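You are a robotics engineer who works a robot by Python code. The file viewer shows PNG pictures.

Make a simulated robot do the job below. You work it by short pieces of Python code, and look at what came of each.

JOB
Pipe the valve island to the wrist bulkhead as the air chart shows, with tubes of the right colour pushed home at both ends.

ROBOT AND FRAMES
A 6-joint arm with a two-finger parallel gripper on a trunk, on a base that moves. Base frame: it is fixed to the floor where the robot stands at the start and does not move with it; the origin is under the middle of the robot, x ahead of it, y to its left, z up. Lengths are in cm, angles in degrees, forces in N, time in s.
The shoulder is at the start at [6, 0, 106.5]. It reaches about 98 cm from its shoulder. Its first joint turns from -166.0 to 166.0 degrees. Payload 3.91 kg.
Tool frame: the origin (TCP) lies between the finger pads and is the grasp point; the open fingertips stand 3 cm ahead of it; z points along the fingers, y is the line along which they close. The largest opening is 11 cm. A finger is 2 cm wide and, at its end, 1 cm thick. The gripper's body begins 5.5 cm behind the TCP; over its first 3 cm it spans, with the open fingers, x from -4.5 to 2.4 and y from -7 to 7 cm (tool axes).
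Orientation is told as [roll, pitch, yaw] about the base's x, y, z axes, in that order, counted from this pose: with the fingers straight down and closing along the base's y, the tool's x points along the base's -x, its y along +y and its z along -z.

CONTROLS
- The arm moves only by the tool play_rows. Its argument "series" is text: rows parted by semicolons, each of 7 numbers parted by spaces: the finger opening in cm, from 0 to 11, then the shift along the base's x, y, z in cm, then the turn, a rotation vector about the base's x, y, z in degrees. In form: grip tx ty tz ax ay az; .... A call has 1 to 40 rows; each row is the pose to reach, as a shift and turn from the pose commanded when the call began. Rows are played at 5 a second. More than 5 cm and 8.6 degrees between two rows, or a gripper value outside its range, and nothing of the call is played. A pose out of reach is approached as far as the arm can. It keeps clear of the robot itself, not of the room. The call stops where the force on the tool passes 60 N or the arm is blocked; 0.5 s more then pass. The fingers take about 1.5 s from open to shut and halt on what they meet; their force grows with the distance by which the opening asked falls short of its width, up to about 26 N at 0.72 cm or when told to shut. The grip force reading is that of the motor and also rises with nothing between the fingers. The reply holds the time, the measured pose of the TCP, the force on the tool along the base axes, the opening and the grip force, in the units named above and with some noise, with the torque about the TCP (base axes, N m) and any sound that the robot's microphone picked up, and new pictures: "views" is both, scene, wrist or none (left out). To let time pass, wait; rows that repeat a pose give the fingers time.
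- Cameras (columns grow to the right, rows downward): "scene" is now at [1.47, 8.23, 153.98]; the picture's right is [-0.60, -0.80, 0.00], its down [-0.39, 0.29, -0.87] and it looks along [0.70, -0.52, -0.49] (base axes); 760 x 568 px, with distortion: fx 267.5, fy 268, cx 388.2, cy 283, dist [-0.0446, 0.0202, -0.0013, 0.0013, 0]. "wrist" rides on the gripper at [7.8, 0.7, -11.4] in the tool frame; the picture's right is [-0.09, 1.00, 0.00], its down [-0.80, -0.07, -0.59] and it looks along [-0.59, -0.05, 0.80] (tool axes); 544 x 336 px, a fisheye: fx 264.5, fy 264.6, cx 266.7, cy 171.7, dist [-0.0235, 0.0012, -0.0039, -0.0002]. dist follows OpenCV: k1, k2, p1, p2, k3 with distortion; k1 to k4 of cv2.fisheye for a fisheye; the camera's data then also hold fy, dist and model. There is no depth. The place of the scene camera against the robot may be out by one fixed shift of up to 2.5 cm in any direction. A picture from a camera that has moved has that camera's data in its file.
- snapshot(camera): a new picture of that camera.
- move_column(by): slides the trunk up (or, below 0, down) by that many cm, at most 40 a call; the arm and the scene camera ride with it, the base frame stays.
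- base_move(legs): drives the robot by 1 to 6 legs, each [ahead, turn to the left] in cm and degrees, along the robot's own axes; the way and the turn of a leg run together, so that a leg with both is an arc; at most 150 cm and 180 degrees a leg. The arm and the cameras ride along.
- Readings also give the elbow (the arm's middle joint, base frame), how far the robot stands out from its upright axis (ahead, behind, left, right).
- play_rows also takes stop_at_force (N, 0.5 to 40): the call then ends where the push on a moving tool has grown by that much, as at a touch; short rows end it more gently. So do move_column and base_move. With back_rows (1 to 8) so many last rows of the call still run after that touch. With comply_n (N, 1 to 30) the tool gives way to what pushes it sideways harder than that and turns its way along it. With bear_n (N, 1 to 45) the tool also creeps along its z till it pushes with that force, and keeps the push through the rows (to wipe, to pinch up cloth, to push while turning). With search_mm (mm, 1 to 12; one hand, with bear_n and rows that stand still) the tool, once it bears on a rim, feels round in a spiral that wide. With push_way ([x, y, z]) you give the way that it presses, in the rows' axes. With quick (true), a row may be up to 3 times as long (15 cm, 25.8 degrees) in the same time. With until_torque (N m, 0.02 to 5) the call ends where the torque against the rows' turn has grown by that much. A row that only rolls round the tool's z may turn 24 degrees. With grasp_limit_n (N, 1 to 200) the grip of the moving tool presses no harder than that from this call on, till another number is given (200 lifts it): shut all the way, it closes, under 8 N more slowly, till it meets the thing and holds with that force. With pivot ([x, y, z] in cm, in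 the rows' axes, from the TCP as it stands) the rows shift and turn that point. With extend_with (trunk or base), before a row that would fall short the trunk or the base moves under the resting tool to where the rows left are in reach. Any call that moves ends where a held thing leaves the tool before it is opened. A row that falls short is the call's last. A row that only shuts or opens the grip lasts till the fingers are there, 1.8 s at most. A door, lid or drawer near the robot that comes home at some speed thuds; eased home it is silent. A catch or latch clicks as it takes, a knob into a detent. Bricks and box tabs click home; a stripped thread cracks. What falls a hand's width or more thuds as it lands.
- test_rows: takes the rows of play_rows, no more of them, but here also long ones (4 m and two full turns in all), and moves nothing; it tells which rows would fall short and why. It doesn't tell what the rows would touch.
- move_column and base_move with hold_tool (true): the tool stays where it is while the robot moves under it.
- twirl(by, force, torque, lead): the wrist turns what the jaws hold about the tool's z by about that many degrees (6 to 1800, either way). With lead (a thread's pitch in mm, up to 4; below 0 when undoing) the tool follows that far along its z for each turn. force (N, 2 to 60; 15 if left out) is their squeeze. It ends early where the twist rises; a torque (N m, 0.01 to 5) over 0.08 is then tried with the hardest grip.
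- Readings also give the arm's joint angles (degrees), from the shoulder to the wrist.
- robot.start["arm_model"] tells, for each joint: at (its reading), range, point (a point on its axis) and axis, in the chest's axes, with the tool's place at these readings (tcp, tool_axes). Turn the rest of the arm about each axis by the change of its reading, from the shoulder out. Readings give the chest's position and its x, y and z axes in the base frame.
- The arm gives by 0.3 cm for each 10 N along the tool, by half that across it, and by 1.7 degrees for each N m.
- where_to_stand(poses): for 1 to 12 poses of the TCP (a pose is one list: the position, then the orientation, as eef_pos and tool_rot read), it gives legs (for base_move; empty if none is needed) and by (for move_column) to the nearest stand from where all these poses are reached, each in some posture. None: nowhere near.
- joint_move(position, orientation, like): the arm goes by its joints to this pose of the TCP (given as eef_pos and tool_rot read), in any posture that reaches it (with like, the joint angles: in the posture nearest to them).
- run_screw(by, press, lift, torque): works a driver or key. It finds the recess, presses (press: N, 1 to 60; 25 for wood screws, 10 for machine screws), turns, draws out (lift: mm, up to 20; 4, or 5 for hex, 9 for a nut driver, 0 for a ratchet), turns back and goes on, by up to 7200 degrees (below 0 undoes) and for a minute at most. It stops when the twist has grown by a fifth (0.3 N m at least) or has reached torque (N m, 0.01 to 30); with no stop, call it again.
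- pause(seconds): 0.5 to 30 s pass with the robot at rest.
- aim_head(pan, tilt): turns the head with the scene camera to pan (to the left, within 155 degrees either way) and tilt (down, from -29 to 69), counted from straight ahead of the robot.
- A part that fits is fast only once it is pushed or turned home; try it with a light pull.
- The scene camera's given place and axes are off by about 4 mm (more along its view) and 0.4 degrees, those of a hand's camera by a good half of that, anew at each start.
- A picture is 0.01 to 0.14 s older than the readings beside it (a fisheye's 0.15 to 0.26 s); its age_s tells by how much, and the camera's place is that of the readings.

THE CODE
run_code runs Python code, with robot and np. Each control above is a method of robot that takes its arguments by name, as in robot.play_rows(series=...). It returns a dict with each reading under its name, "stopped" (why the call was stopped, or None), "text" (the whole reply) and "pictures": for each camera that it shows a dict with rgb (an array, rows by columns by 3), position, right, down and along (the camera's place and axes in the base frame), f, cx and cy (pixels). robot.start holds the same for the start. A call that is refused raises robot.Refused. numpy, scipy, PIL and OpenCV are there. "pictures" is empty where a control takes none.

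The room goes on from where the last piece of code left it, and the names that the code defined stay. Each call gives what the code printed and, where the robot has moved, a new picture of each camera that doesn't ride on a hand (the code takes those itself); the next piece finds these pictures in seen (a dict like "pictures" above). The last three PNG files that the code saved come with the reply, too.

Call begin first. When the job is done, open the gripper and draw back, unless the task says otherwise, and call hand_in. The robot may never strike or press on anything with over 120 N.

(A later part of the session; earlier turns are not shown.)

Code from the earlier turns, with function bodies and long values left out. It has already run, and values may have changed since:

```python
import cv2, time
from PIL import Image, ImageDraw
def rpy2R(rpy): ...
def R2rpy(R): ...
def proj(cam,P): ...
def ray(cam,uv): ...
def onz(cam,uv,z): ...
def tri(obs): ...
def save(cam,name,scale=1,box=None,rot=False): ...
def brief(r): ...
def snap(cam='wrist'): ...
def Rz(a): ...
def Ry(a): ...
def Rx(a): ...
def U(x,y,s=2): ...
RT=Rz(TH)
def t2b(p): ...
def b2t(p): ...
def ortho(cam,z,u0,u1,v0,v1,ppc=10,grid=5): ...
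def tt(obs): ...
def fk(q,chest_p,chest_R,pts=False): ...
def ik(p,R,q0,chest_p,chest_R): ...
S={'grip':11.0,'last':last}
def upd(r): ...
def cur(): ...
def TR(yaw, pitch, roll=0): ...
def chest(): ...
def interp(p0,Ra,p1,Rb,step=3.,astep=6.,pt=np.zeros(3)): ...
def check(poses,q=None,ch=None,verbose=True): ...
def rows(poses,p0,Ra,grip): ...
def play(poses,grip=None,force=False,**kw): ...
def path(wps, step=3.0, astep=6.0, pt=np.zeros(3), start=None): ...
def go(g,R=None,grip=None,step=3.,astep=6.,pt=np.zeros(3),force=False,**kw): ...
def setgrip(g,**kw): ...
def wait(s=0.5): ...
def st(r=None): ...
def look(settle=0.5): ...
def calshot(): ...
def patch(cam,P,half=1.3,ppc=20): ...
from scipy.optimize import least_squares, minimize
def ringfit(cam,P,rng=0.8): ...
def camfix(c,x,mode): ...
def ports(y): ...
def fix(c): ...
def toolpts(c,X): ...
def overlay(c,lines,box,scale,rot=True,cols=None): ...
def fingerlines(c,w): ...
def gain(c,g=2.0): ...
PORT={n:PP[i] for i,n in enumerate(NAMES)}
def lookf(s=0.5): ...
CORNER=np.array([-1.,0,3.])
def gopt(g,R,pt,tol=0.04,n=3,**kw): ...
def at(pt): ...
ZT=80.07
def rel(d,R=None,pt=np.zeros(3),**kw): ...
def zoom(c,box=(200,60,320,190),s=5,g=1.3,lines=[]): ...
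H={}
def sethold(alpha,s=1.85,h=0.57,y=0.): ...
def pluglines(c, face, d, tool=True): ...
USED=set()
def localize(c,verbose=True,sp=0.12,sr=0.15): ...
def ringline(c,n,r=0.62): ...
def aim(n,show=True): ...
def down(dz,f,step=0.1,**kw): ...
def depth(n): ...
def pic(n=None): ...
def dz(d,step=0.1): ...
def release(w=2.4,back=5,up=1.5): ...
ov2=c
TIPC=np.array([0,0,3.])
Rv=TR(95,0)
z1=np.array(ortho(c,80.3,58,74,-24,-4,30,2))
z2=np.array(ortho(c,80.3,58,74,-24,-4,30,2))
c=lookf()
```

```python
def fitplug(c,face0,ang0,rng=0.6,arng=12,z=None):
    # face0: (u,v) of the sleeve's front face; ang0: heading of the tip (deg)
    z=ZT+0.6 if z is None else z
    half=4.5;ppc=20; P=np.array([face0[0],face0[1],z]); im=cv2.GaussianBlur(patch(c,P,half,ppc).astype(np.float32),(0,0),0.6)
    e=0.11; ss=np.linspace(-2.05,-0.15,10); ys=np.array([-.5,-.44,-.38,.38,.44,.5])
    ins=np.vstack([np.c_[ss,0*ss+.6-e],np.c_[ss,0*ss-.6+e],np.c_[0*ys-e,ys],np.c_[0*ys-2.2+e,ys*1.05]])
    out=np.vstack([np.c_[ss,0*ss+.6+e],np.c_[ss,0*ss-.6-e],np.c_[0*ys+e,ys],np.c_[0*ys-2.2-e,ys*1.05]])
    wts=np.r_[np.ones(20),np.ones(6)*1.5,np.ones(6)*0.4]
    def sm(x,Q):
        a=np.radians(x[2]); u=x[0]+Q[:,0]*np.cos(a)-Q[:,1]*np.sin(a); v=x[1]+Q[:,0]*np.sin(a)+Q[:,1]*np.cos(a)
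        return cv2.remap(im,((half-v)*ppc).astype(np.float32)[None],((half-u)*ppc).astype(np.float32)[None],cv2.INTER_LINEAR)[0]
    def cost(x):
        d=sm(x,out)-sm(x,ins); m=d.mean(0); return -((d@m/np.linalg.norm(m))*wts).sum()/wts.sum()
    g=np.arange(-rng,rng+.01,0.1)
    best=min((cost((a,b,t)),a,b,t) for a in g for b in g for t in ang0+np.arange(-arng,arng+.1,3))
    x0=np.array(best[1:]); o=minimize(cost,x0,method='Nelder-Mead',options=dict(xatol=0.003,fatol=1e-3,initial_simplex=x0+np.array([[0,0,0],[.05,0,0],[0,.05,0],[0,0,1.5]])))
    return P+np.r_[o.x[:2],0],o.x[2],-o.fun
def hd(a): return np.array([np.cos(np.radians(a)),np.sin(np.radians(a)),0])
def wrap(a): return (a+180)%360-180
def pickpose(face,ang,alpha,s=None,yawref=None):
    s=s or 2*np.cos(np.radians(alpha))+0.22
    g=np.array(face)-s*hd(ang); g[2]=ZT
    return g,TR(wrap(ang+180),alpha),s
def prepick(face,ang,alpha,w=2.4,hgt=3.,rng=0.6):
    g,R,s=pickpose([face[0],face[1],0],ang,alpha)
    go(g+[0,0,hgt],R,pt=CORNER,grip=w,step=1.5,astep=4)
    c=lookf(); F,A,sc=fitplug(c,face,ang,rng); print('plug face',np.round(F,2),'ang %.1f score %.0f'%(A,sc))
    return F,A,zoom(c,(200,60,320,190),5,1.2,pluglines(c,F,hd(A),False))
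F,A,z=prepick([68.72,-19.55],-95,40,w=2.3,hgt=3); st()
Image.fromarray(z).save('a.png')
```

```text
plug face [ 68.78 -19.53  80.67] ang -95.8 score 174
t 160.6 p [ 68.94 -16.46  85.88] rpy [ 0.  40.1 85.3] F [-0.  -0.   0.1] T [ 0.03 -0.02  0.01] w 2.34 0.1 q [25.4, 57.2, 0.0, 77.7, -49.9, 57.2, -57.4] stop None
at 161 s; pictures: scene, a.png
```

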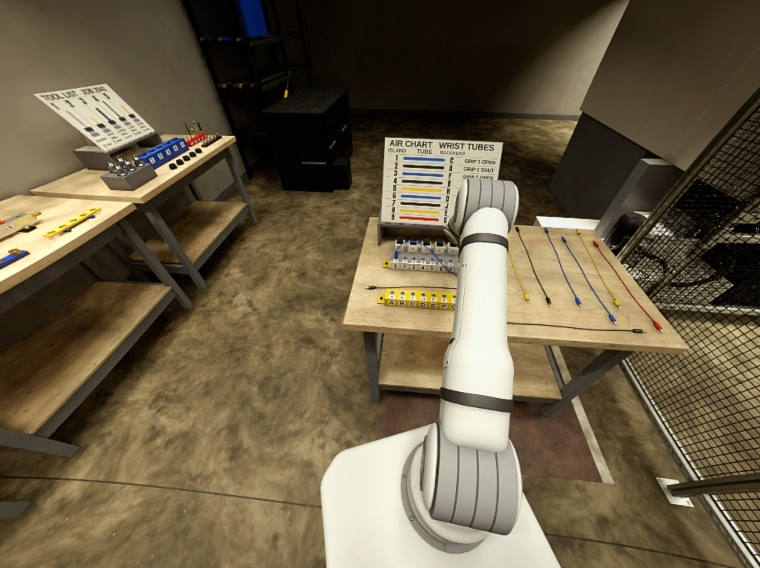

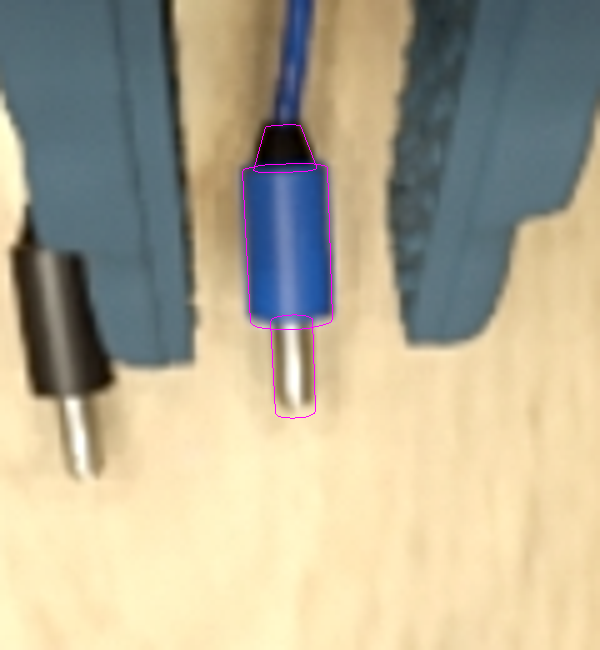

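```python
def grab(F,A,alpha,w=None):
    g,R,s=pickpose(F,A,alpha)
    r=go(g+[0,0,0.75],R,pt=CORNER,step=0.45,astep=2,stop_at_force=4,grip=w)
    if r['stopped']: st(); print('early stop',at(CORNER)); return None
    c=lookf(); F2,A2,sc=fitplug(c,F[:2],A,0.3,6); print('plug face',np.round(F2,2),'ang %.1f score %.0f'%(A2,sc))
    g,R,s=pickpose(F2,A2,alpha); e=g-at(CORNER); e[2]=0
    if np.linalg.norm(e)>0.08 or abs(A2-A)>2: rel(e,R,pt=CORNER,step=0.2,astep=2)
    r=down(at(CORNER)[2]-ZT+0.6,3,0.06); zc=at(CORNER)[2]; print('touch z %.2f'%zc)
    if abs(zc-ZT)>0.25 or not r['stopped']: print('odd touch height'); return None
    dz(0.08); z0=zoom(lookf()); setgrip(0); wait(0.3); sethold(alpha,s); st()
    c=lookf(); fithold(c)
    return np.hstack([z0,zoom(c,lines=pluglines(c,H['face'],H['d']))])
def fithold(c):
    # find the sleeve's front edge along the held plug
    best=[]
    im=cv2.GaussianBlur(c['rgb'].astype(np.float32),(0,0),0.5)
    base=H['face']-H['s']*H['d']
    side=np.cross(H['d'],H['up'])
    for s in np.arange(H['s']-0.6,H['s']+0.6,0.02):
        def smp(t):
            X=np.array([base+(s+t)*H['d']+y*side+np.sqrt(.36-y*y)*H['up'] for y in(-.48,-.42,.42,.48)])
            uv=proj(c,toolpts(c,X)).astype(np.float32); return cv2.remap(im,uv[None,:,0],uv[None,:,1],cv2.INTER_LINEAR)[0]
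        best.append((np.linalg.norm((smp(0.08)-smp(-0.08)).mean(0)),s))
    sc,s=max(best); print('hold s %.2f (planned %.2f) score %.0f'%(s,H['s'],sc)); sethold(H['alpha'],s,H['h'],H['y'])
z=grab(F,A,35)
if z is not None:
    rel([0,1,3],step=1); c=lookf(); st()
    Image.fromarray(np.hstack([z,zoom(c,lines=pluglines(c,H['face'],H['d']))])).save('a.png')
```

```text
plug face [ 68.74 -19.64  80.67] ang -95.9 score 149
t 167.0 p [ 69.03 -16.67  83.13] rpy [-0.1 35.3 84.2] F [-0.8 -0.7  0.4] T [ 0.01  0.01 -0.03] w 2.34 0.0 q [26.8, 59.6, 0.0, 75.9, -45.3, 54.2, -60.0] stop stopped in row 17: the force on the tool changed by as much as was asked; the commanded pose now lies on the row's line, as far along as the tool got
  >> joints allow a turn about the tool's z of: [230.0, -110.0]
  >> stopped in row 17: the force on the tool changed by as much as was asked; the commanded pose now lies on the row's line, as far along as the tool got
touch z 80.10
Traceback (most recent call last):
  File "code32", line 26, in <module>
    z=grab(F,A,35)
  File "code32", line 11, in grab
    dz(0.08); z0=zoom(lookf()); setgrip(0); wait(0.3); sethold(alpha,s); st()
                                            ~~~~^^^^^
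  File "code9", line 63, in wait
    def wait(s=0.5): return upd(robot.pause(seconds=s))
                                ~~~~~~~~~~~^^^^^^^^^^^
Refused: 0.3 is not a number from 0.5 to 30
at 169 s; pictures: scene
```

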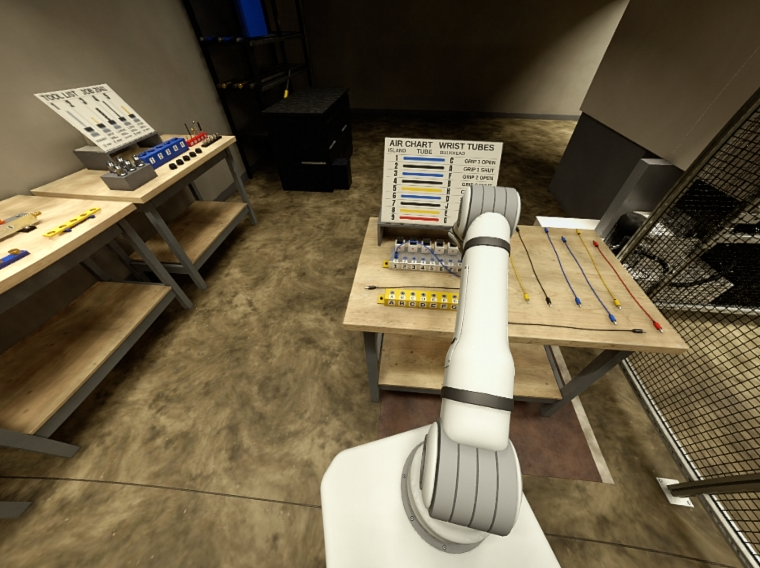

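```python
def wait(s=0.5): return upd(robot.pause(seconds=max(0.5,s)))
sethold(35,2*np.cos(np.radians(35))+0.22); c=lookf(); st(); fithold(c)
z=zoom(c,lines=pluglines(c,H['face'],H['d']))
rel([0,1,3],step=1); c=lookf(); st(); fithold(c)
Image.fromarray(np.hstack([z,zoom(c,lines=pluglines(c,H['face'],H['d']))])).save('a.png')
wp=[([68,-14,90],TR(84,10)),([64,-6,95],TR(55,-25)),([59,5,96],TR(15,-50)),(PORT['C']+[0,0,4.5],TR(0,-55))]
ps=path(wp,2,5,H['tip']); ok,Q=check(ps); print(np.round(Q[::4]))
```

```text
t 169.9 p [ 68.97 -16.72  83.05] rpy [ 0.1 35.2 84.2] F [-0.   0.4 -0. ] T [-0.02  0.    0.05] w 1.18 26.0 q [26.8, 59.4, 0.0, 76.1, -45.3, 54.1, -60.0] stop None
hold s 1.86 (planned 1.86) score 180
t 171.7 p [ 69.02 -15.83  86.08] rpy [ 0.1 35.2 84.2] F [ 0.1 -0.3  0.2] T [ 0.   -0.03  0.02] w 1.18 26.4 q [26.0, 56.3, 0.0, 77.0, -43.9, 56.1, -61.3] stop None
hold s 1.84 (planned 1.86) score 184
check ok True margin -30 maxstep 18 minpitch 21 end [   8.   28.    0.  140.  194.   44. -184.]
[[  26.   56.    0.   77.  -44.   56.  -61.]
 [  28.   48.    0.   79.  -23.   54.  -78.]
 [  31.   43.    0.   82.   -4.   55.  -86.]
 [  34.   37.    0.   88.   13.   51.  -88.]
 [  36.   32.    0.   97.   33.   48.  -93.]
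 [  34.   24.    0.  114.   57.   31. -101.]
 [  28.   18.    0.  128.  110.   21. -134.]
 [  18.   20.    0.  138.  171.   30. -176.]]
at 172 s; pictures: scene, a.png
```

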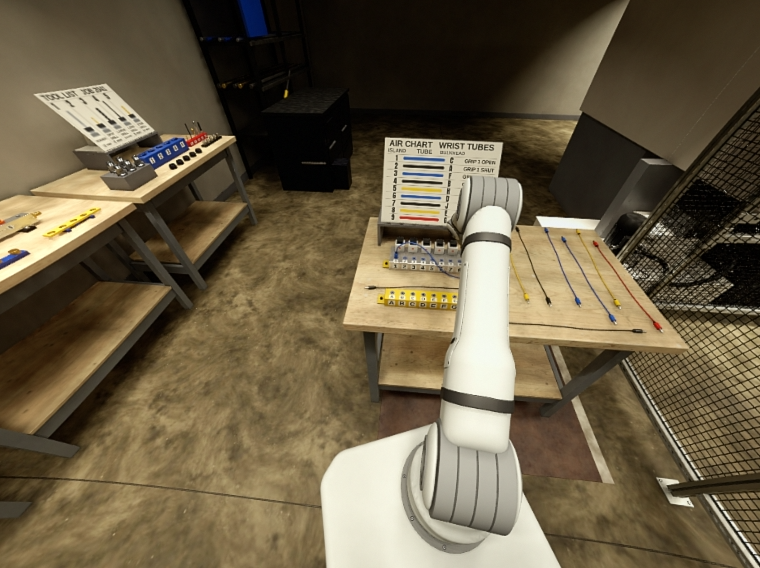

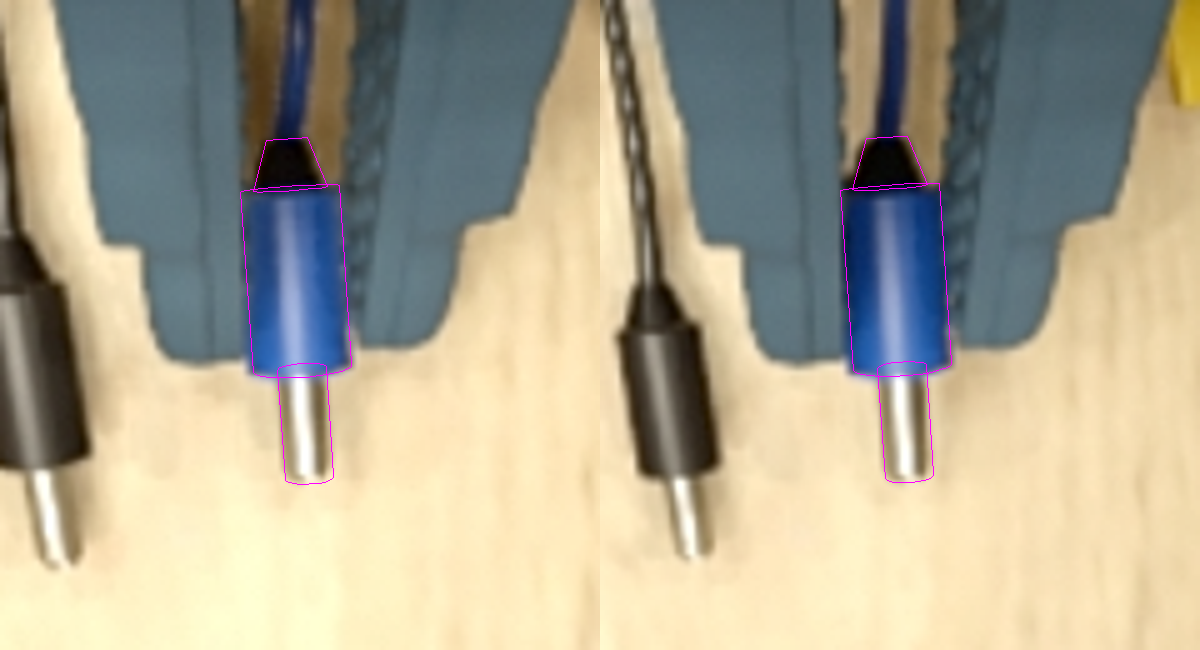

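```python
def check_h(ps,dzz,verbose=True):
    cp,cR=chest(); p,R=cur(); q=np.array(S['last']['joint angles'],float)
    for s in np.linspace(0,1,8): q,o=ik(t2b(p),RT@R,q,cp+[0,0,dzz*s],cR)
    return check(ps,q,(cp+[0,0,dzz],cR),verbose)
for d in (-20,-30,-40,-45):
    ok,Q=check_h(ps,d); print(d,np.round(Q[0]))
for yaw in (25,35):
    wp2=wp[:2]+[([59,5,96],TR(yaw+5,-50)),(PORT['C']+[0,0,4.5],TR(yaw,-55))]
    for d in (0,-20,-30): print(yaw,d); check_h(path(wp2,2,5,H['tip']),d)
```

```text
check ok True margin 14 maxstep 126 minpitch 1 end [   8.   -0.    0.  133. -123.   12.  131.]
-20 [ 26.  42.   0.  72. -37.  72. -76.]
check ok True margin 18 maxstep 27 minpitch 15 end [  8.  -8.   0. 123. -43.  15.  49.]
-30 [ 26.  38.   0.  62. -36.  82. -84.]
check ok False margin -3 maxstep 14 minpitch 28 end [  8. -11.   0. 110. -21.  28.  26.]
-40 [ 26.  40.   0.  43. -35.  96. -94.]
check ok False margin -81 maxstep 28 minpitch 107 end [  8.  76.   0. -79. -13. 129.  -1.]
-45 [  26.   46.    0.   24.  -37.  107. -102.]
25 0
check ok True margin 0 maxstep 13 minpitch 30 end [  22.   29.    0.  138.  148.   44. -172.]
25 -20
check ok True margin 16 maxstep 12 minpitch 22 end [  22.    1.    0.  131.  100.   22. -117.]
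25 -30
check ok True margin 18 maxstep 6 minpitch 25 end [ 22.  -6.   0. 121.  60.  25. -74.]
35 0
check ok True margin 6 maxstep 11 minpitch 37 end [  27.   30.    0.  135.  130.   45. -166.]
35 -20
check ok True margin 19 maxstep 8 minpitch 33 end [  27.    4.    0.  128.   88.   33. -114.]
35 -30
check ok True margin 18 maxstep 6 minpitch 37 end [ 27.  -4.   0. 119.  64.  37. -86.]
at 172 s; pictures: none, as the robot has not moved
```

```python
play(path([([68,-14,90],TR(84,10))],2,5,H['tip'])); st()
r=upd(robot.move_column(by=-30,hold_tool=True)); st()
Ri=TR(20,-55)
wp=[([64,-6,95],TR(55,-25)),([59,5,96],TR(25,-50))]
ps=path(wp,2,5,H['tip']); check(ps); play(ps); st()
c=lookf(); save(c,'a.png',2,rot=True)
ps=path([(PORT['C']+[0,0,4.5],Ri)],2,5,H['tip']); check(ps); play(ps); st()
e,c,z1=aim('C'); save(c,'b.png',2,rot=True); Image.fromarray(z1).save('c.png')
```

```text
t 173.3 p [ 68.18 -11.14  94.04] rpy [-0.2  9.7 84.3] F [ 0.4  0.3 -0.7] T [ 0.02  0.04 -0.03] w 1.18 26.2 q [29.4, 45.1, 0.0, 79.4, -11.9, 55.3, -86.4] stop None
  >> joints allow a turn about the tool's z of: [250.0, -80.0]
t 178.2 p [ 68.18 -11.27  94.06] rpy [-0.2  9.8 84.3] F [ 0.5  0.3 -0.3] T [0.01 0.04 0.  ] w 1.18 26.2 q [29.4, 37.4, 0.0, 45.8, -9.9, 95.9, -94.3] stop None
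check ok True margin 19 maxstep 6 minpitch 41 end [ 28.  -5.   0. 106.  39.  41. -53.]
t 182.2 p [ 57.13   4.15 100.04] rpy [  0.5 -50.1  24.6] F [-0.1 -0.9  0.3] T [ 0.02 -0.02  0.  ] w 1.18 26.2 q [27.7, -4.6, 0.0, 105.7, 39.2, 40.6, -53.5] stop None
  >> joints allow a turn about the tool's z of: [220.0, -120.0]
check ok True margin 25 maxstep 5 minpitch 19 end [ 20.  -7.   0. 122.  55.  19. -65.]
t 184.2 p [55.25  8.38 92.91] rpy [ -0.5 -54.8  20.6] F [-0.3 -1.2 -0.5] T [-0.02  0.02 -0.02] w 1.18 25.9 q [19.6, -7.2, 0.0, 122.0, 53.1, 19.3, -63.0] stop None
  >> joints allow a turn about the tool's z of: [230.0, -110.0]
rings 2ABCDEFGH corr [ 0.08 -0.09  0.03 -0.01  0.01 -0.08] rms px 0.07
tip - port [-0.02 -0.05  4.72] axis [-0.002 -0.006 -1.   ]
at 185 s; pictures: scene, a.png, b.png, c.png
```

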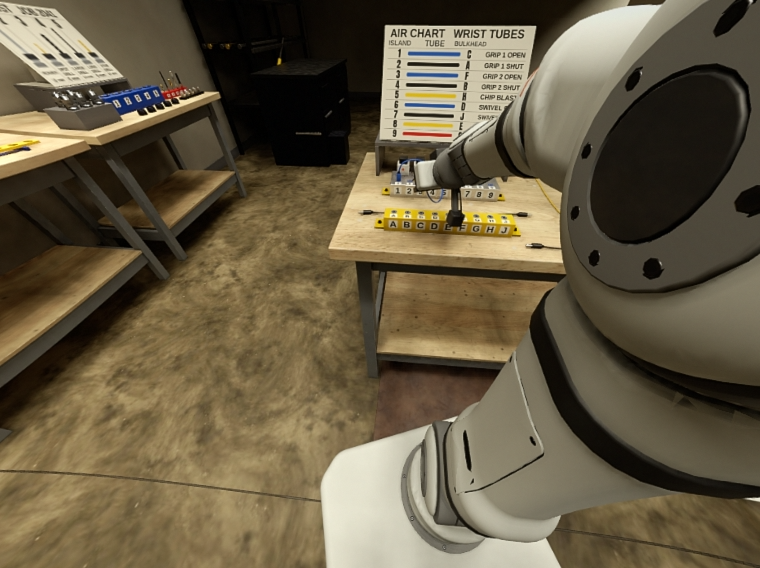

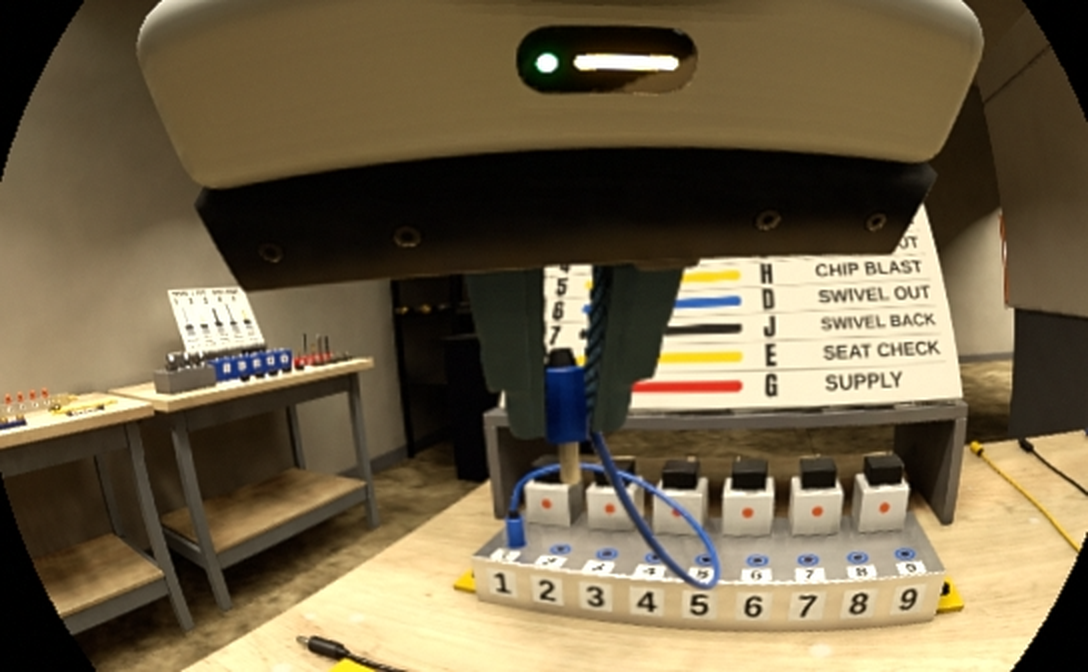

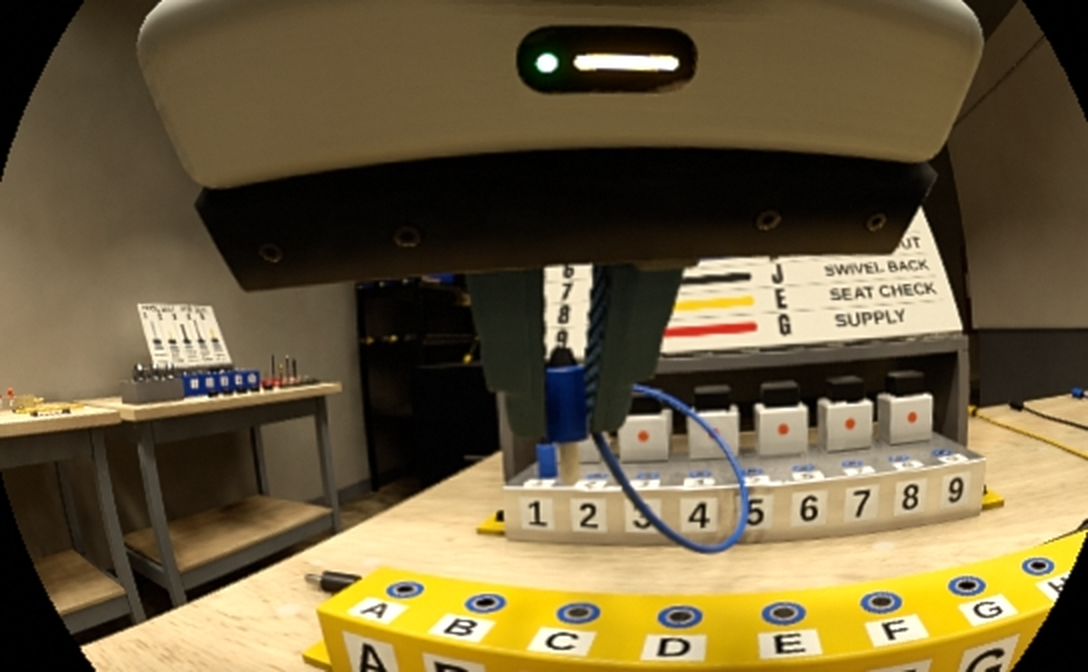

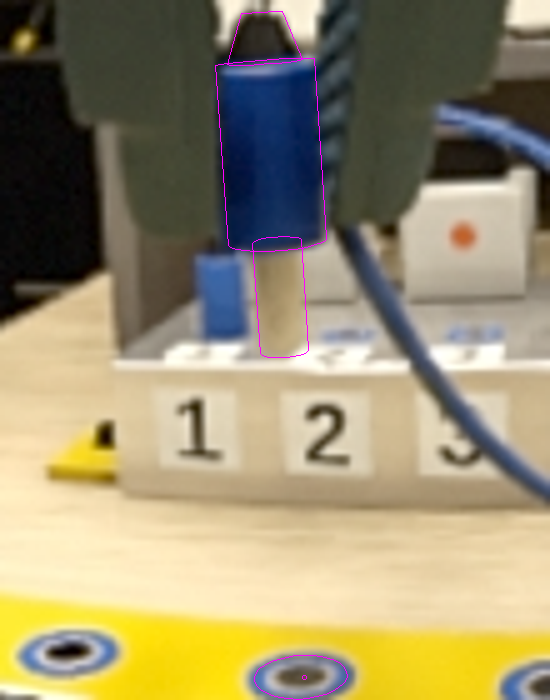

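```python
Image.fromarray(zoom(c,(160,50,330,210),6,1.6)).save('a.png')
s=seen['scene']; save(s,'b.png',7,(370,135,510,245))
```

```text
at 185 s; pictures: a.png, b.png
```

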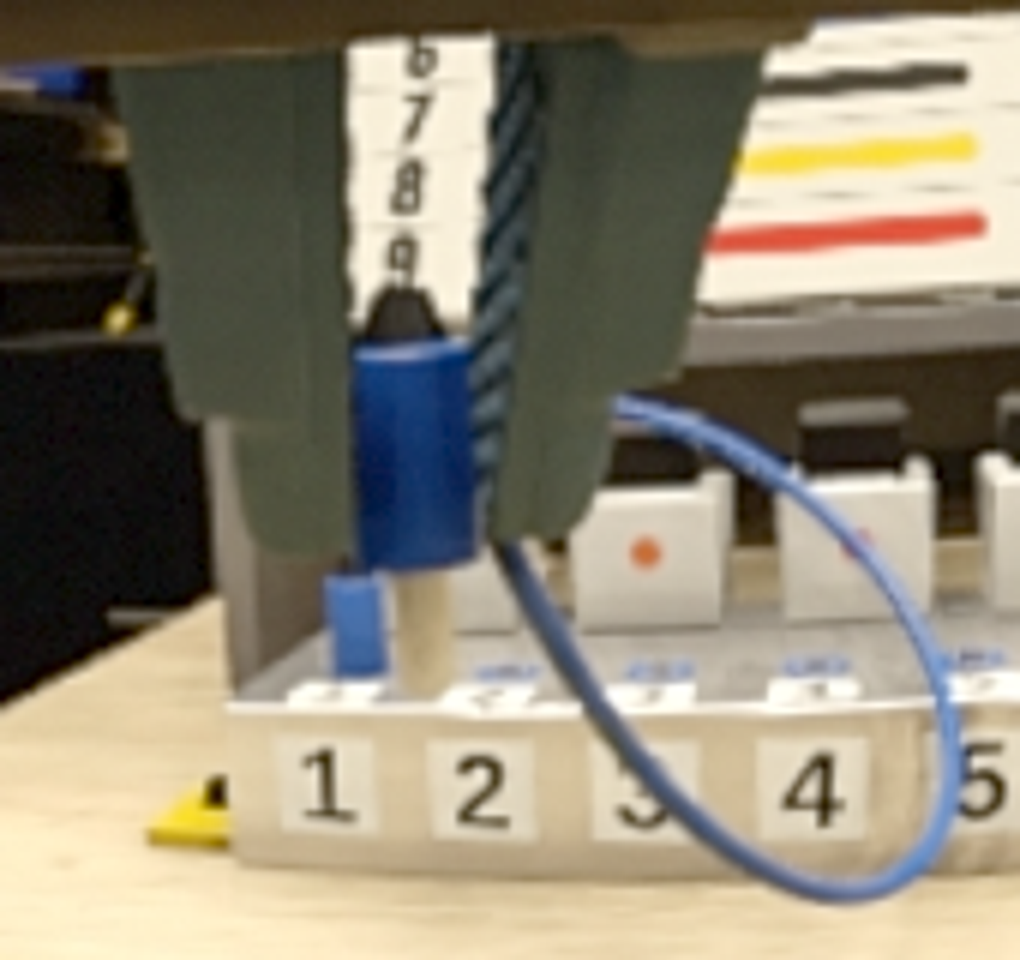

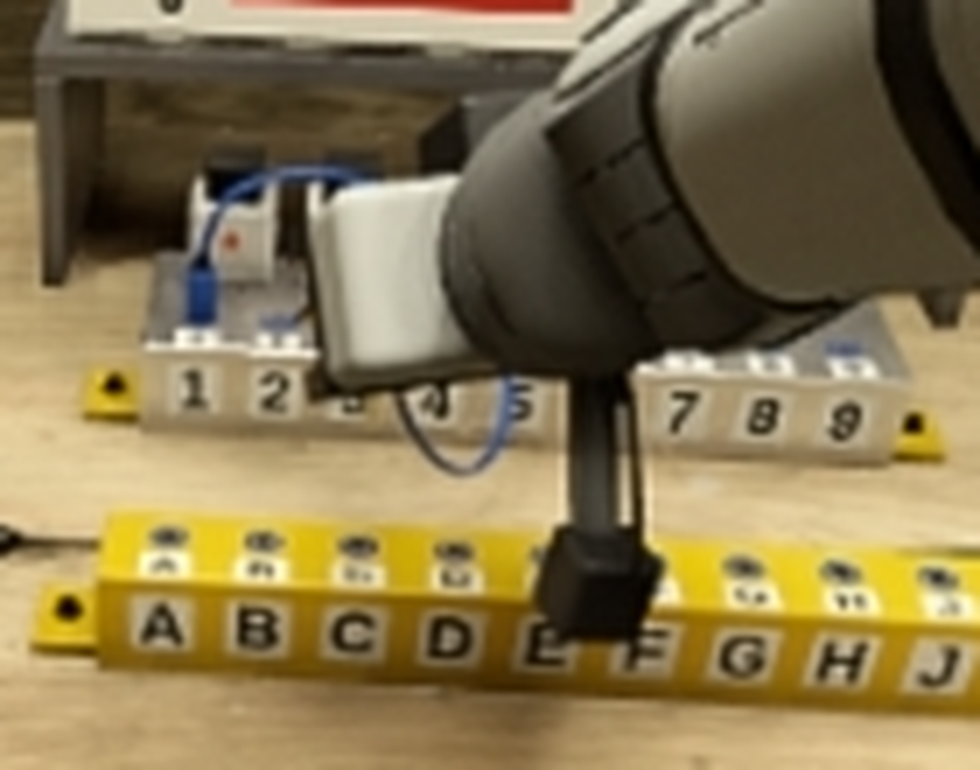

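```python
wp=[([55,14,95],TR(20,-50)),([55,30,95],TR(15,-40)),([62,42,92],TR(10,-35))]
ps=path(wp,2,5,H['tip']); ok,Q=check(ps); print(np.round(Q[::3]))
wp2=[([58,28,90],TR(15,-45)),([56,14,89],TR(20,-55)),(PORT['C']+[0,0,4.5],TR(20,-55))]
ps2=path(wp2,2,5,H['tip'],start=ps[-1]); ok,Q=check(ps+ps2); print(np.round(Q[-10:]))
```

```text
check ok True margin 25 maxstep 11 minpitch 20 end [-20.  26.   0.  66. -20.  59.  37.]
[[ 20.  -7.   0. 122.  53.  20. -63.]
 [ 14. -10.   0. 117.  27.  24. -34.]
 [  7. -10.   0. 112.   9.  30. -12.]
 [ -2.  -6.   0. 107.  -6.  34.   8.]
 [-10.  -1.   0. 100. -14.  41.  21.]
 [-15.   5.   0.  92. -18.  47.  29.]
 [-17.  14.   0.  83. -20.  51.  33.]
 [-20.  23.   0.  71. -20.  56.  36.]]
check ok True margin 24 maxstep 17 minpitch 14 end [ 20.  -7.   0. 122.  55.  19. -65.]
[[ -6.  -0.   0. 110. -18.  25.  23.]
 [ -3.  -2.   0. 112. -14.  22.  18.]
 [ -1.  -4.   0. 115.  -9.  19.  11.]
 [  2.  -5.   0. 117.  -1.  17.   2.]
 [  5.  -7.   0. 120.   9.  15. -11.]
 [  8.  -8.   0. 122.  23.  14. -27.]
 [ 11.  -9.   0. 123.  39.  14. -44.]
 [ 14.  -8.   0. 123.  45.  16. -52.]
 [ 17.  -8.   0. 123.  51.  17. -59.]
 [ 20.  -7.   0. 122.  55.  19. -65.]]
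at 185 s; pictures: none, as the robot has not moved
```

```python
def sc(box=None,s=3,name='s.png'):
    c=snap('scene'); 
    if box is None:
        uv=proj(c,t2b([[90,35,95],[90,-25,95],[46,35,80],[46,-25,80]])); box=(int(uv[:,0].min()),int(uv[:,1].min()),int(uv[:,0].max()),int(uv[:,1].max()))
    s=min(6,1100/(box[2]-box[0])); save(c,name,s,box); return c
play(ps); wait(1); st(); c=lookf(); save(c,'a.png',2,rot=True)
ps2=path(wp2,1.5,5,H['tip']); play(ps2); wait(1); st()
e,c,z1=aim('C'); save(c,'b.png',2,rot=True); sc()
```

```text
t 190.5 p [61.41 41.83 96.69] rpy [  0.1 -35.6   9.8] F [ 0.  -0.2 -0.3] T [-0.01 -0.01 -0.01] w 1.18 25.6 q [-20.0, 25.6, 0.0, 66.7, -20.5, 57.8, 37.2] stop None
t 197.4 p [55.    8.17 92.55] rpy [ -0.3 -54.8  19.8] F [-0.1 -0.2 -0.1] T [ 0.01  0.   -0.03] w 1.18 25.6 q [19.5, -7.4, 0.0, 122.6, 53.5, 18.8, -63.1] stop None
rings ABCDEFGH corr [ 0.11  0.03  0.14  0.03 -0.02  0.02] rms px 0.07
tip - port [-0.25 -0.11  4.44] axis [-0.002 -0.003 -1.   ]
at 198 s; pictures: scene, a.png, b.png, s.png
```

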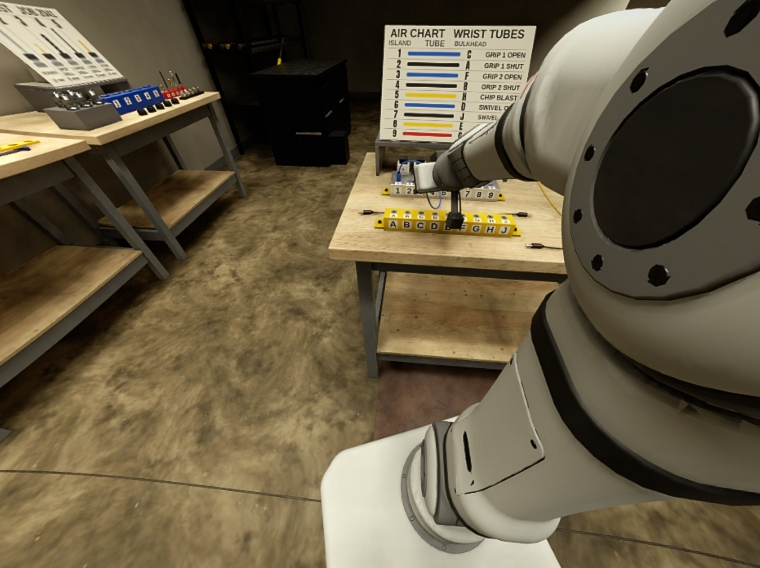

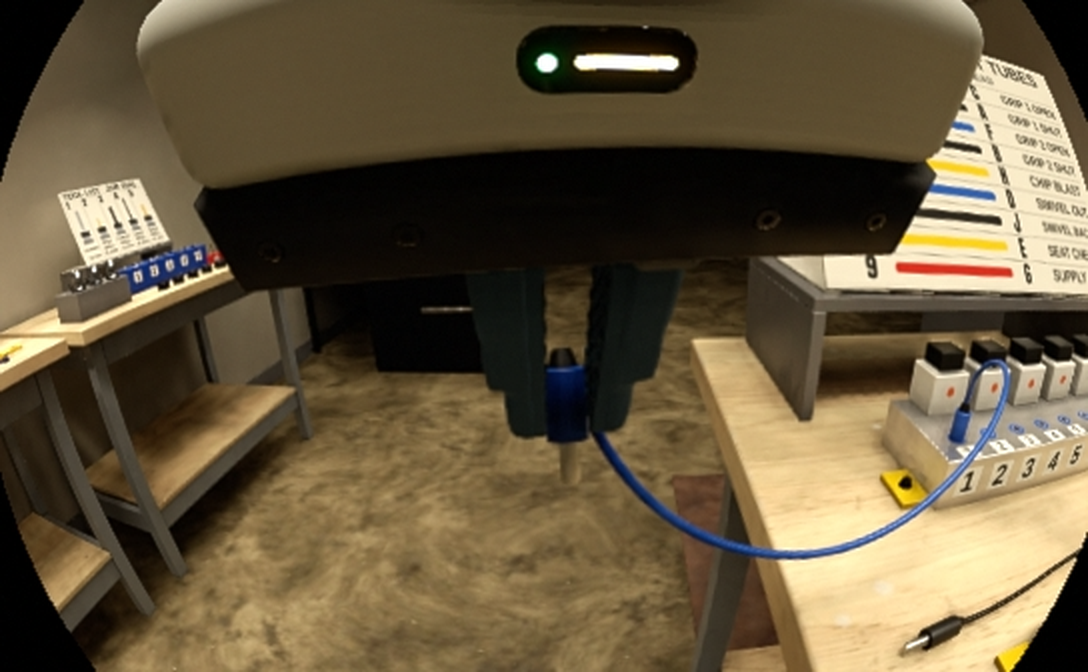

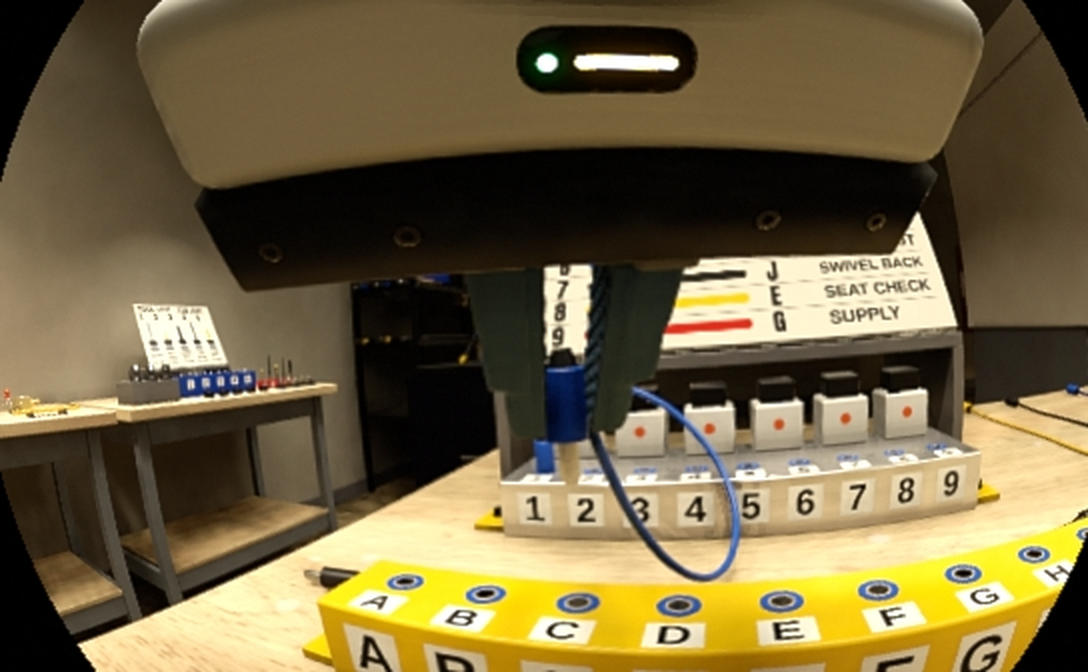

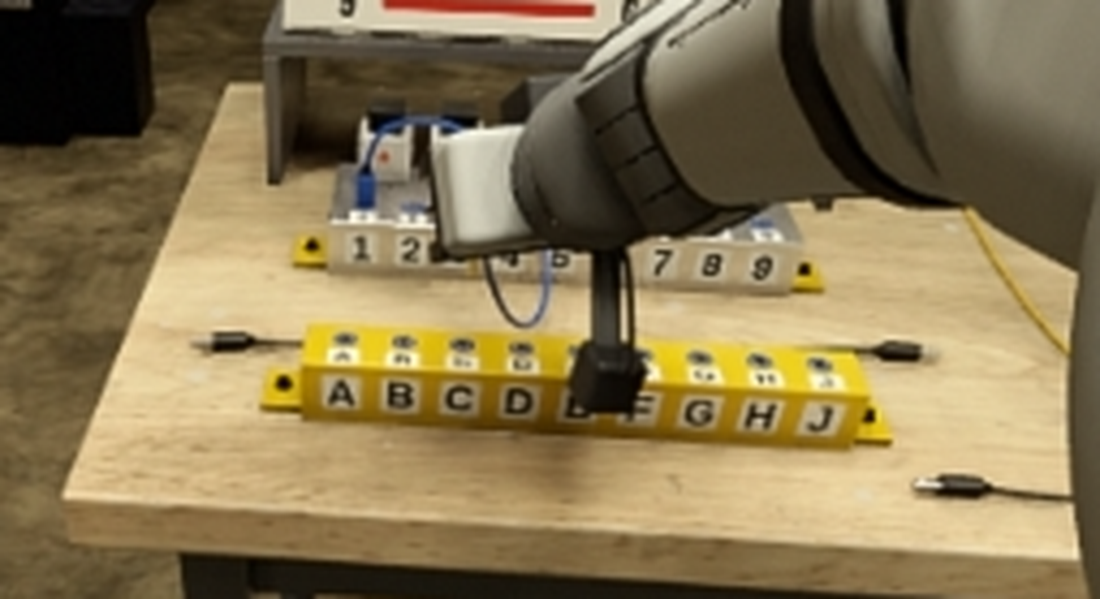

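```python
wp=[([55,14,95],TR(20,-50)),([55,30,93],TR(15,-45)),([64,44,87],TR(10,-45))]
ps=path(wp,2,5,H['tip']); ok,Q=check(ps); play(ps)
ps=path([([71,51,84],TR(10,-50))],0.5,2,H['tip']); ok,Q=check(ps)
print(np.linalg.norm(np.array([71,51,88.2])-PORT['1']-[0,0,2.8]))
play(ps,stop_at_force=3); wait(1); st(); c=lookf(); save(c,'a.png',2,rot=True); sc((250,110,560,260))
```

```text
check ok True margin 24 maxstep 11 minpitch 19 end [-22.  26.   0.  78. -35.  42.  52.]
check ok True margin 57 maxstep 1 minpitch 42 end [-23.  41.   0.  59. -39.  42.  54.]
35.392271275250835
t 208.8 p [68.99 50.87 88.32] rpy [  0.3 -50.2   9.8] F [ 0.1 -0.1 -0.1] T [-0.02 -0.03  0.03] w 1.18 25.8 q [-23.4, 41.2, 0.0, 58.7, -39.2, 42.3, 54.6] stop None
at 209 s; pictures: scene, a.png, s.png
```

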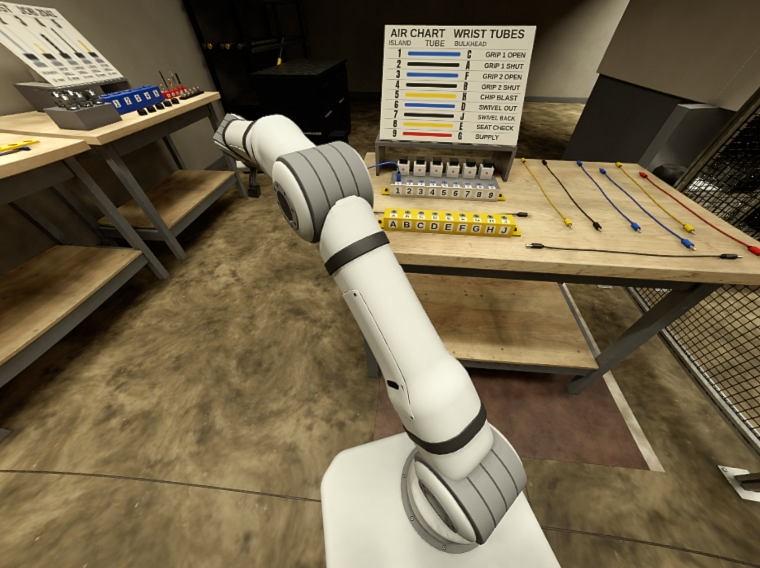

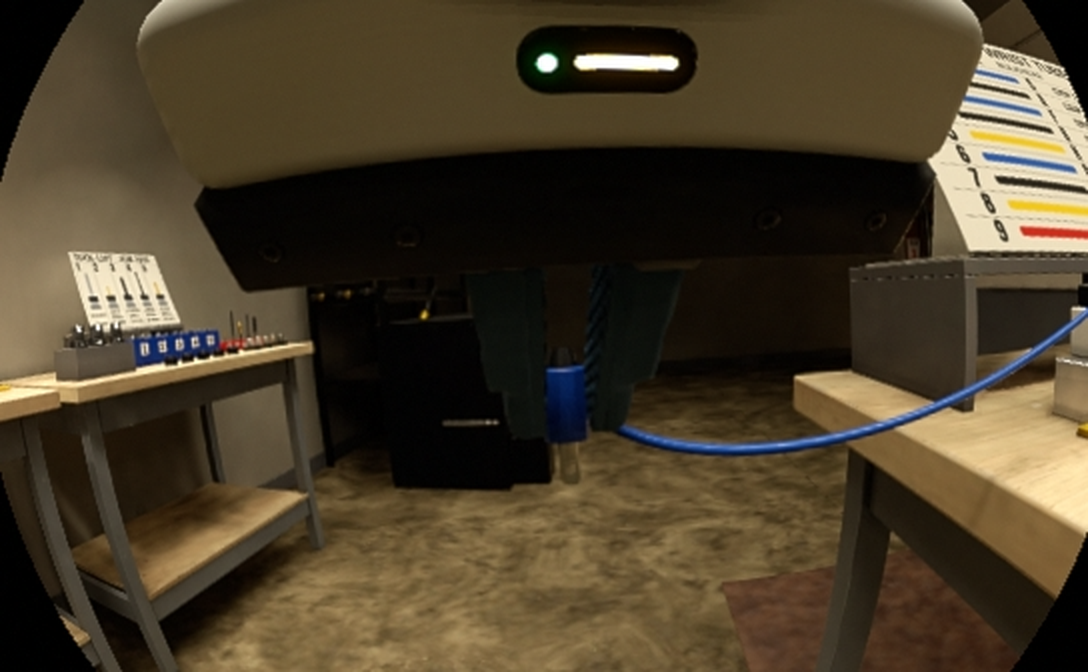

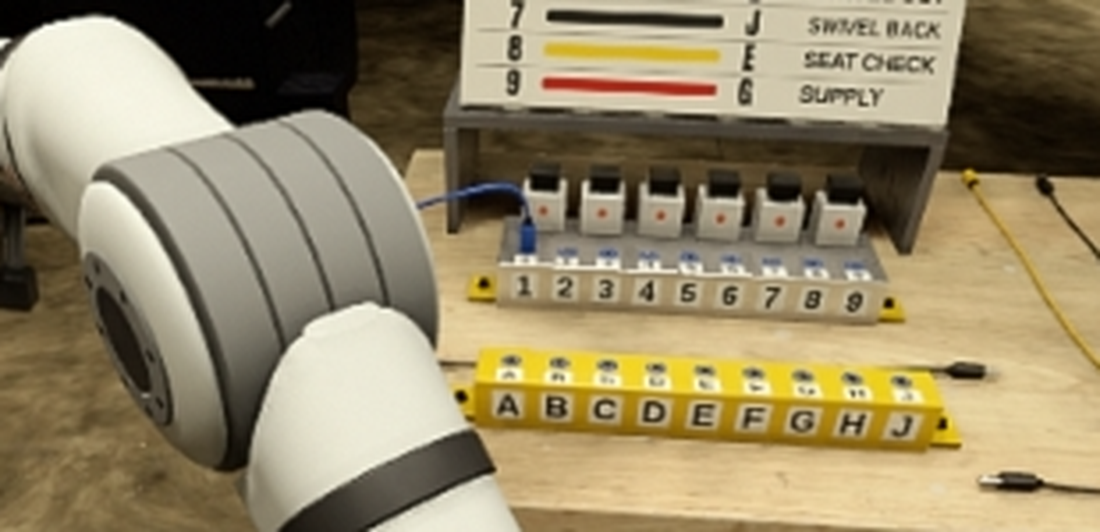

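```python
wp2=[([64,44,87],TR(12,-50)),([57,30,90],TR(15,-50)),([56,16,90],TR(22,-53)),(PORT['C']+[0,0,4.5],TR(20,-55))]
ps2=path(wp2,1.5,5,H['tip']); check(ps2); play(ps2); wait(1); st()
e,c,z1=aim('C'); save(c,'b.png',2,rot=True); sc()
```

```text
check ok True margin 25 maxstep 11 minpitch 16 end [ 20.  -7.   0. 122.  55.  19. -65.]
t 217.6 p [55.17  8.12 92.76] rpy [ -0.5 -54.8  20.5] F [ 0.2 -0.1  0.1] T [-0.03  0.02  0.  ] w 1.18 25.9 q [19.9, -7.3, 0.0, 122.2, 54.1, 19.5, -64.2] stop None
rings ABCDEFGH corr [ 0.09  0.    0.08  0.04 -0.02  0.01] rms px 0.06
tip - port [-0.11 -0.17  4.59] axis [-0.001 -0.005 -1.   ]
at 218 s; pictures: scene, b.png, s.png
```

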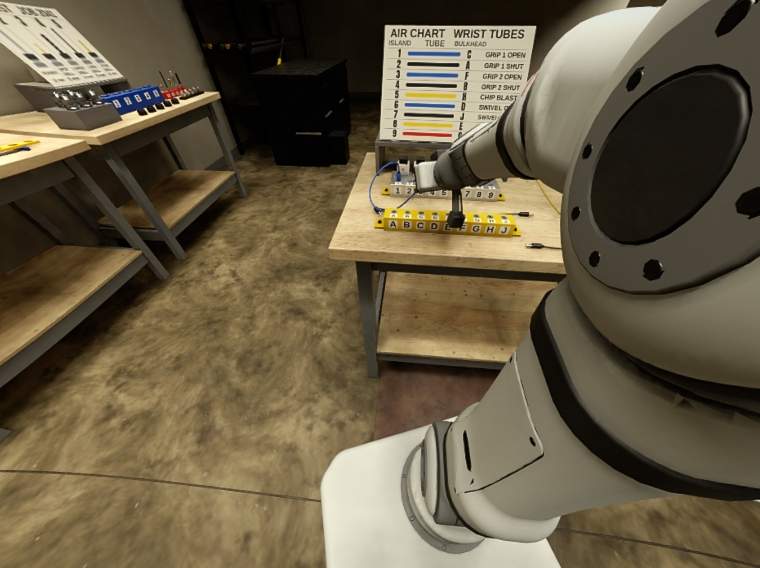

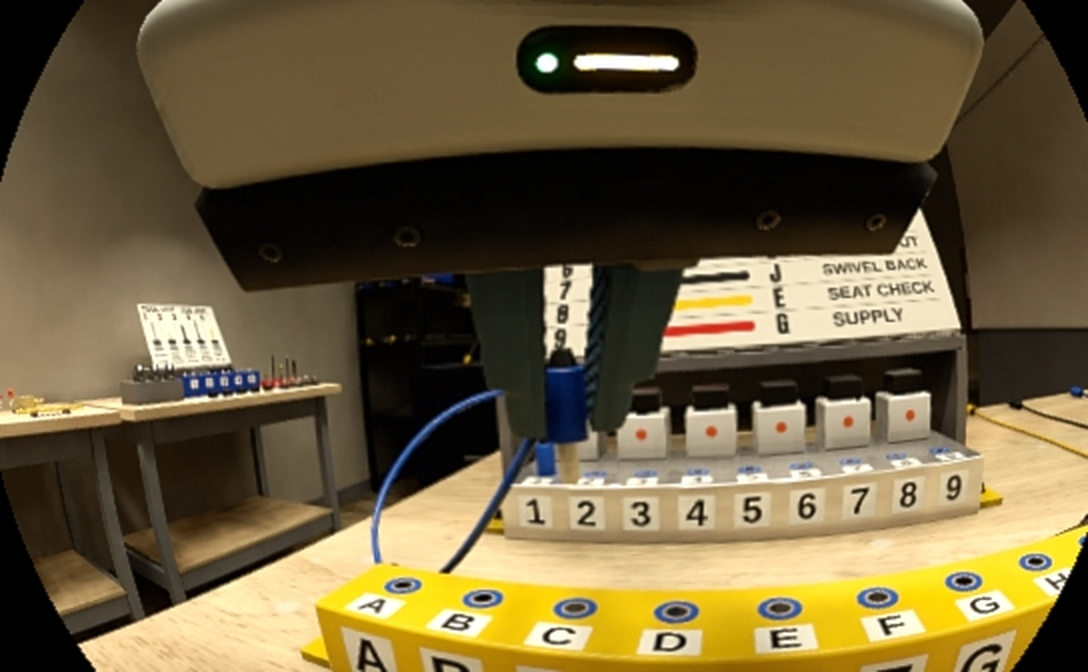

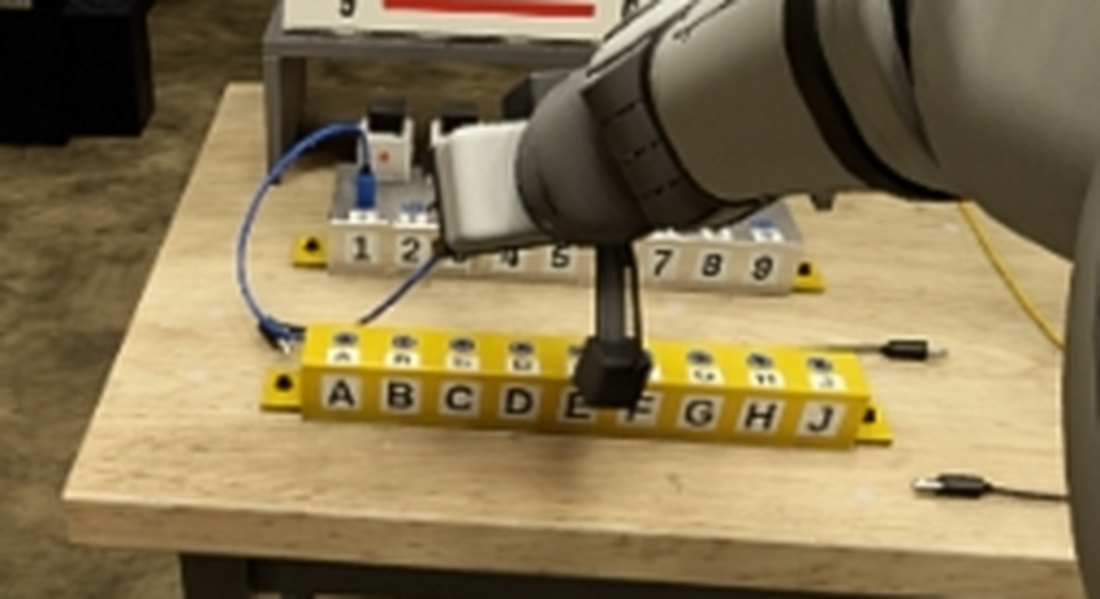

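```python
def quiet_down(d,f,step):
    n=int(np.ceil(abs(d)/step))
    ser='; '.join('%.2f 0 0 %.3f 0 0 0'%(S['grip'],-d*(i+1)/n) for i in range(n))
    r=upd(robot.play_rows(series=ser,stop_at_force=f)); heard=[l for l in r['text'].split('\n') if 'heard' in l]
    stp=r['stopped']; r=wait(0.5); heard+=[l for l in r['text'].split('\n') if 'heard' in l]
    return stp,heard,b2t(r['mean force'])
def align(n,R,hgt=2.6):
    e,c,z=aim(n); corr=c['p']+c['R']@H['tip']-at(H['tip'])
    rel(-e+[0,0,hgt],R,pt=H['tip'],step=0.7,astep=2)
    c=lookf(); c2,x=localize(c)
    if np.any(x): corr=c2['p']+c2['R']@H['tip']-at(H['tip'])
    e=at(H['tip'])+corr-PORT[n]; print('err',np.round(e,2))
    H['corr']=corr
    r=rel(-e+[0,0,0.35],None,pt=H['tip'],step=0.3,stop_at_force=4)
    z2=pic(); e=dep(n); print('above port',e,np.round(b2t(S['last']['mean force']),1))
    return np.hstack([z[:600],z2])
def dep(n): return np.round(at(H['tip'])+H['corr']-PORT[n],2)
def push(n):
    zs=[]
    stp,h,F=quiet_down(dep(n)[2]+0.8,6,0.08); print('enter',bool(stp),h,np.round(F,1),dep(n)); zs.append(pic())
    if dep(n)[2]>-0.45: print('NOT ENTERED'); return False,np.hstack(zs)
    snapd=False
    for i in range(8):
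        stp,h,F=quiet_down(0.5 if i==0 else 0.25,20,0.06); print('push',bool(stp),h,np.round(F,1),dep(n))
        if h: snapd=True; break
        if F[2]>24: break
    if snapd and F[2]<12:
        stp,h,F=quiet_down((14-F[2])*0.045,20,0.06); print('seat',bool(stp),h,np.round(F,1),dep(n))
    zs.append(pic())
    if not snapd: print('NO SNAP'); return False,np.hstack(zs)
    d0=dep(n)[2]; F=dz(F[2]*0.045)
    for i in range(7):
        if F[2]<-3.5: break
        F=dz(0.13)
    print('pull',np.round(F,1),'moved %.2f'%(dep(n)[2]-d0)); zs.append(pic()); ok=F[2]<-3 and dep(n)[2]-d0<0.12
    dz(F[2]*0.04)
    if ok: USED.add(n)
    return ok,np.hstack(zs)
z=align('C',TR(20,-55)); Image.fromarray(z).save('a.png')
```

```text
rings ABCDEFGH corr [ 0.09 -0.01  0.09  0.02 -0.02 -0.04] rms px 0.07
tip - port [-0.11 -0.18  4.59] axis [-0.002 -0.005 -1.   ]
rings ABDEFGH corr [ 0.06 -0.09  0.01 -0.07 -0.01  0.08] rms px 0.08
err [0.08 0.03 2.56]
above port [ 0.04 -0.05  0.25] [-0.1 -0.1 -0.2]
at 223 s; pictures: scene, a.png
```

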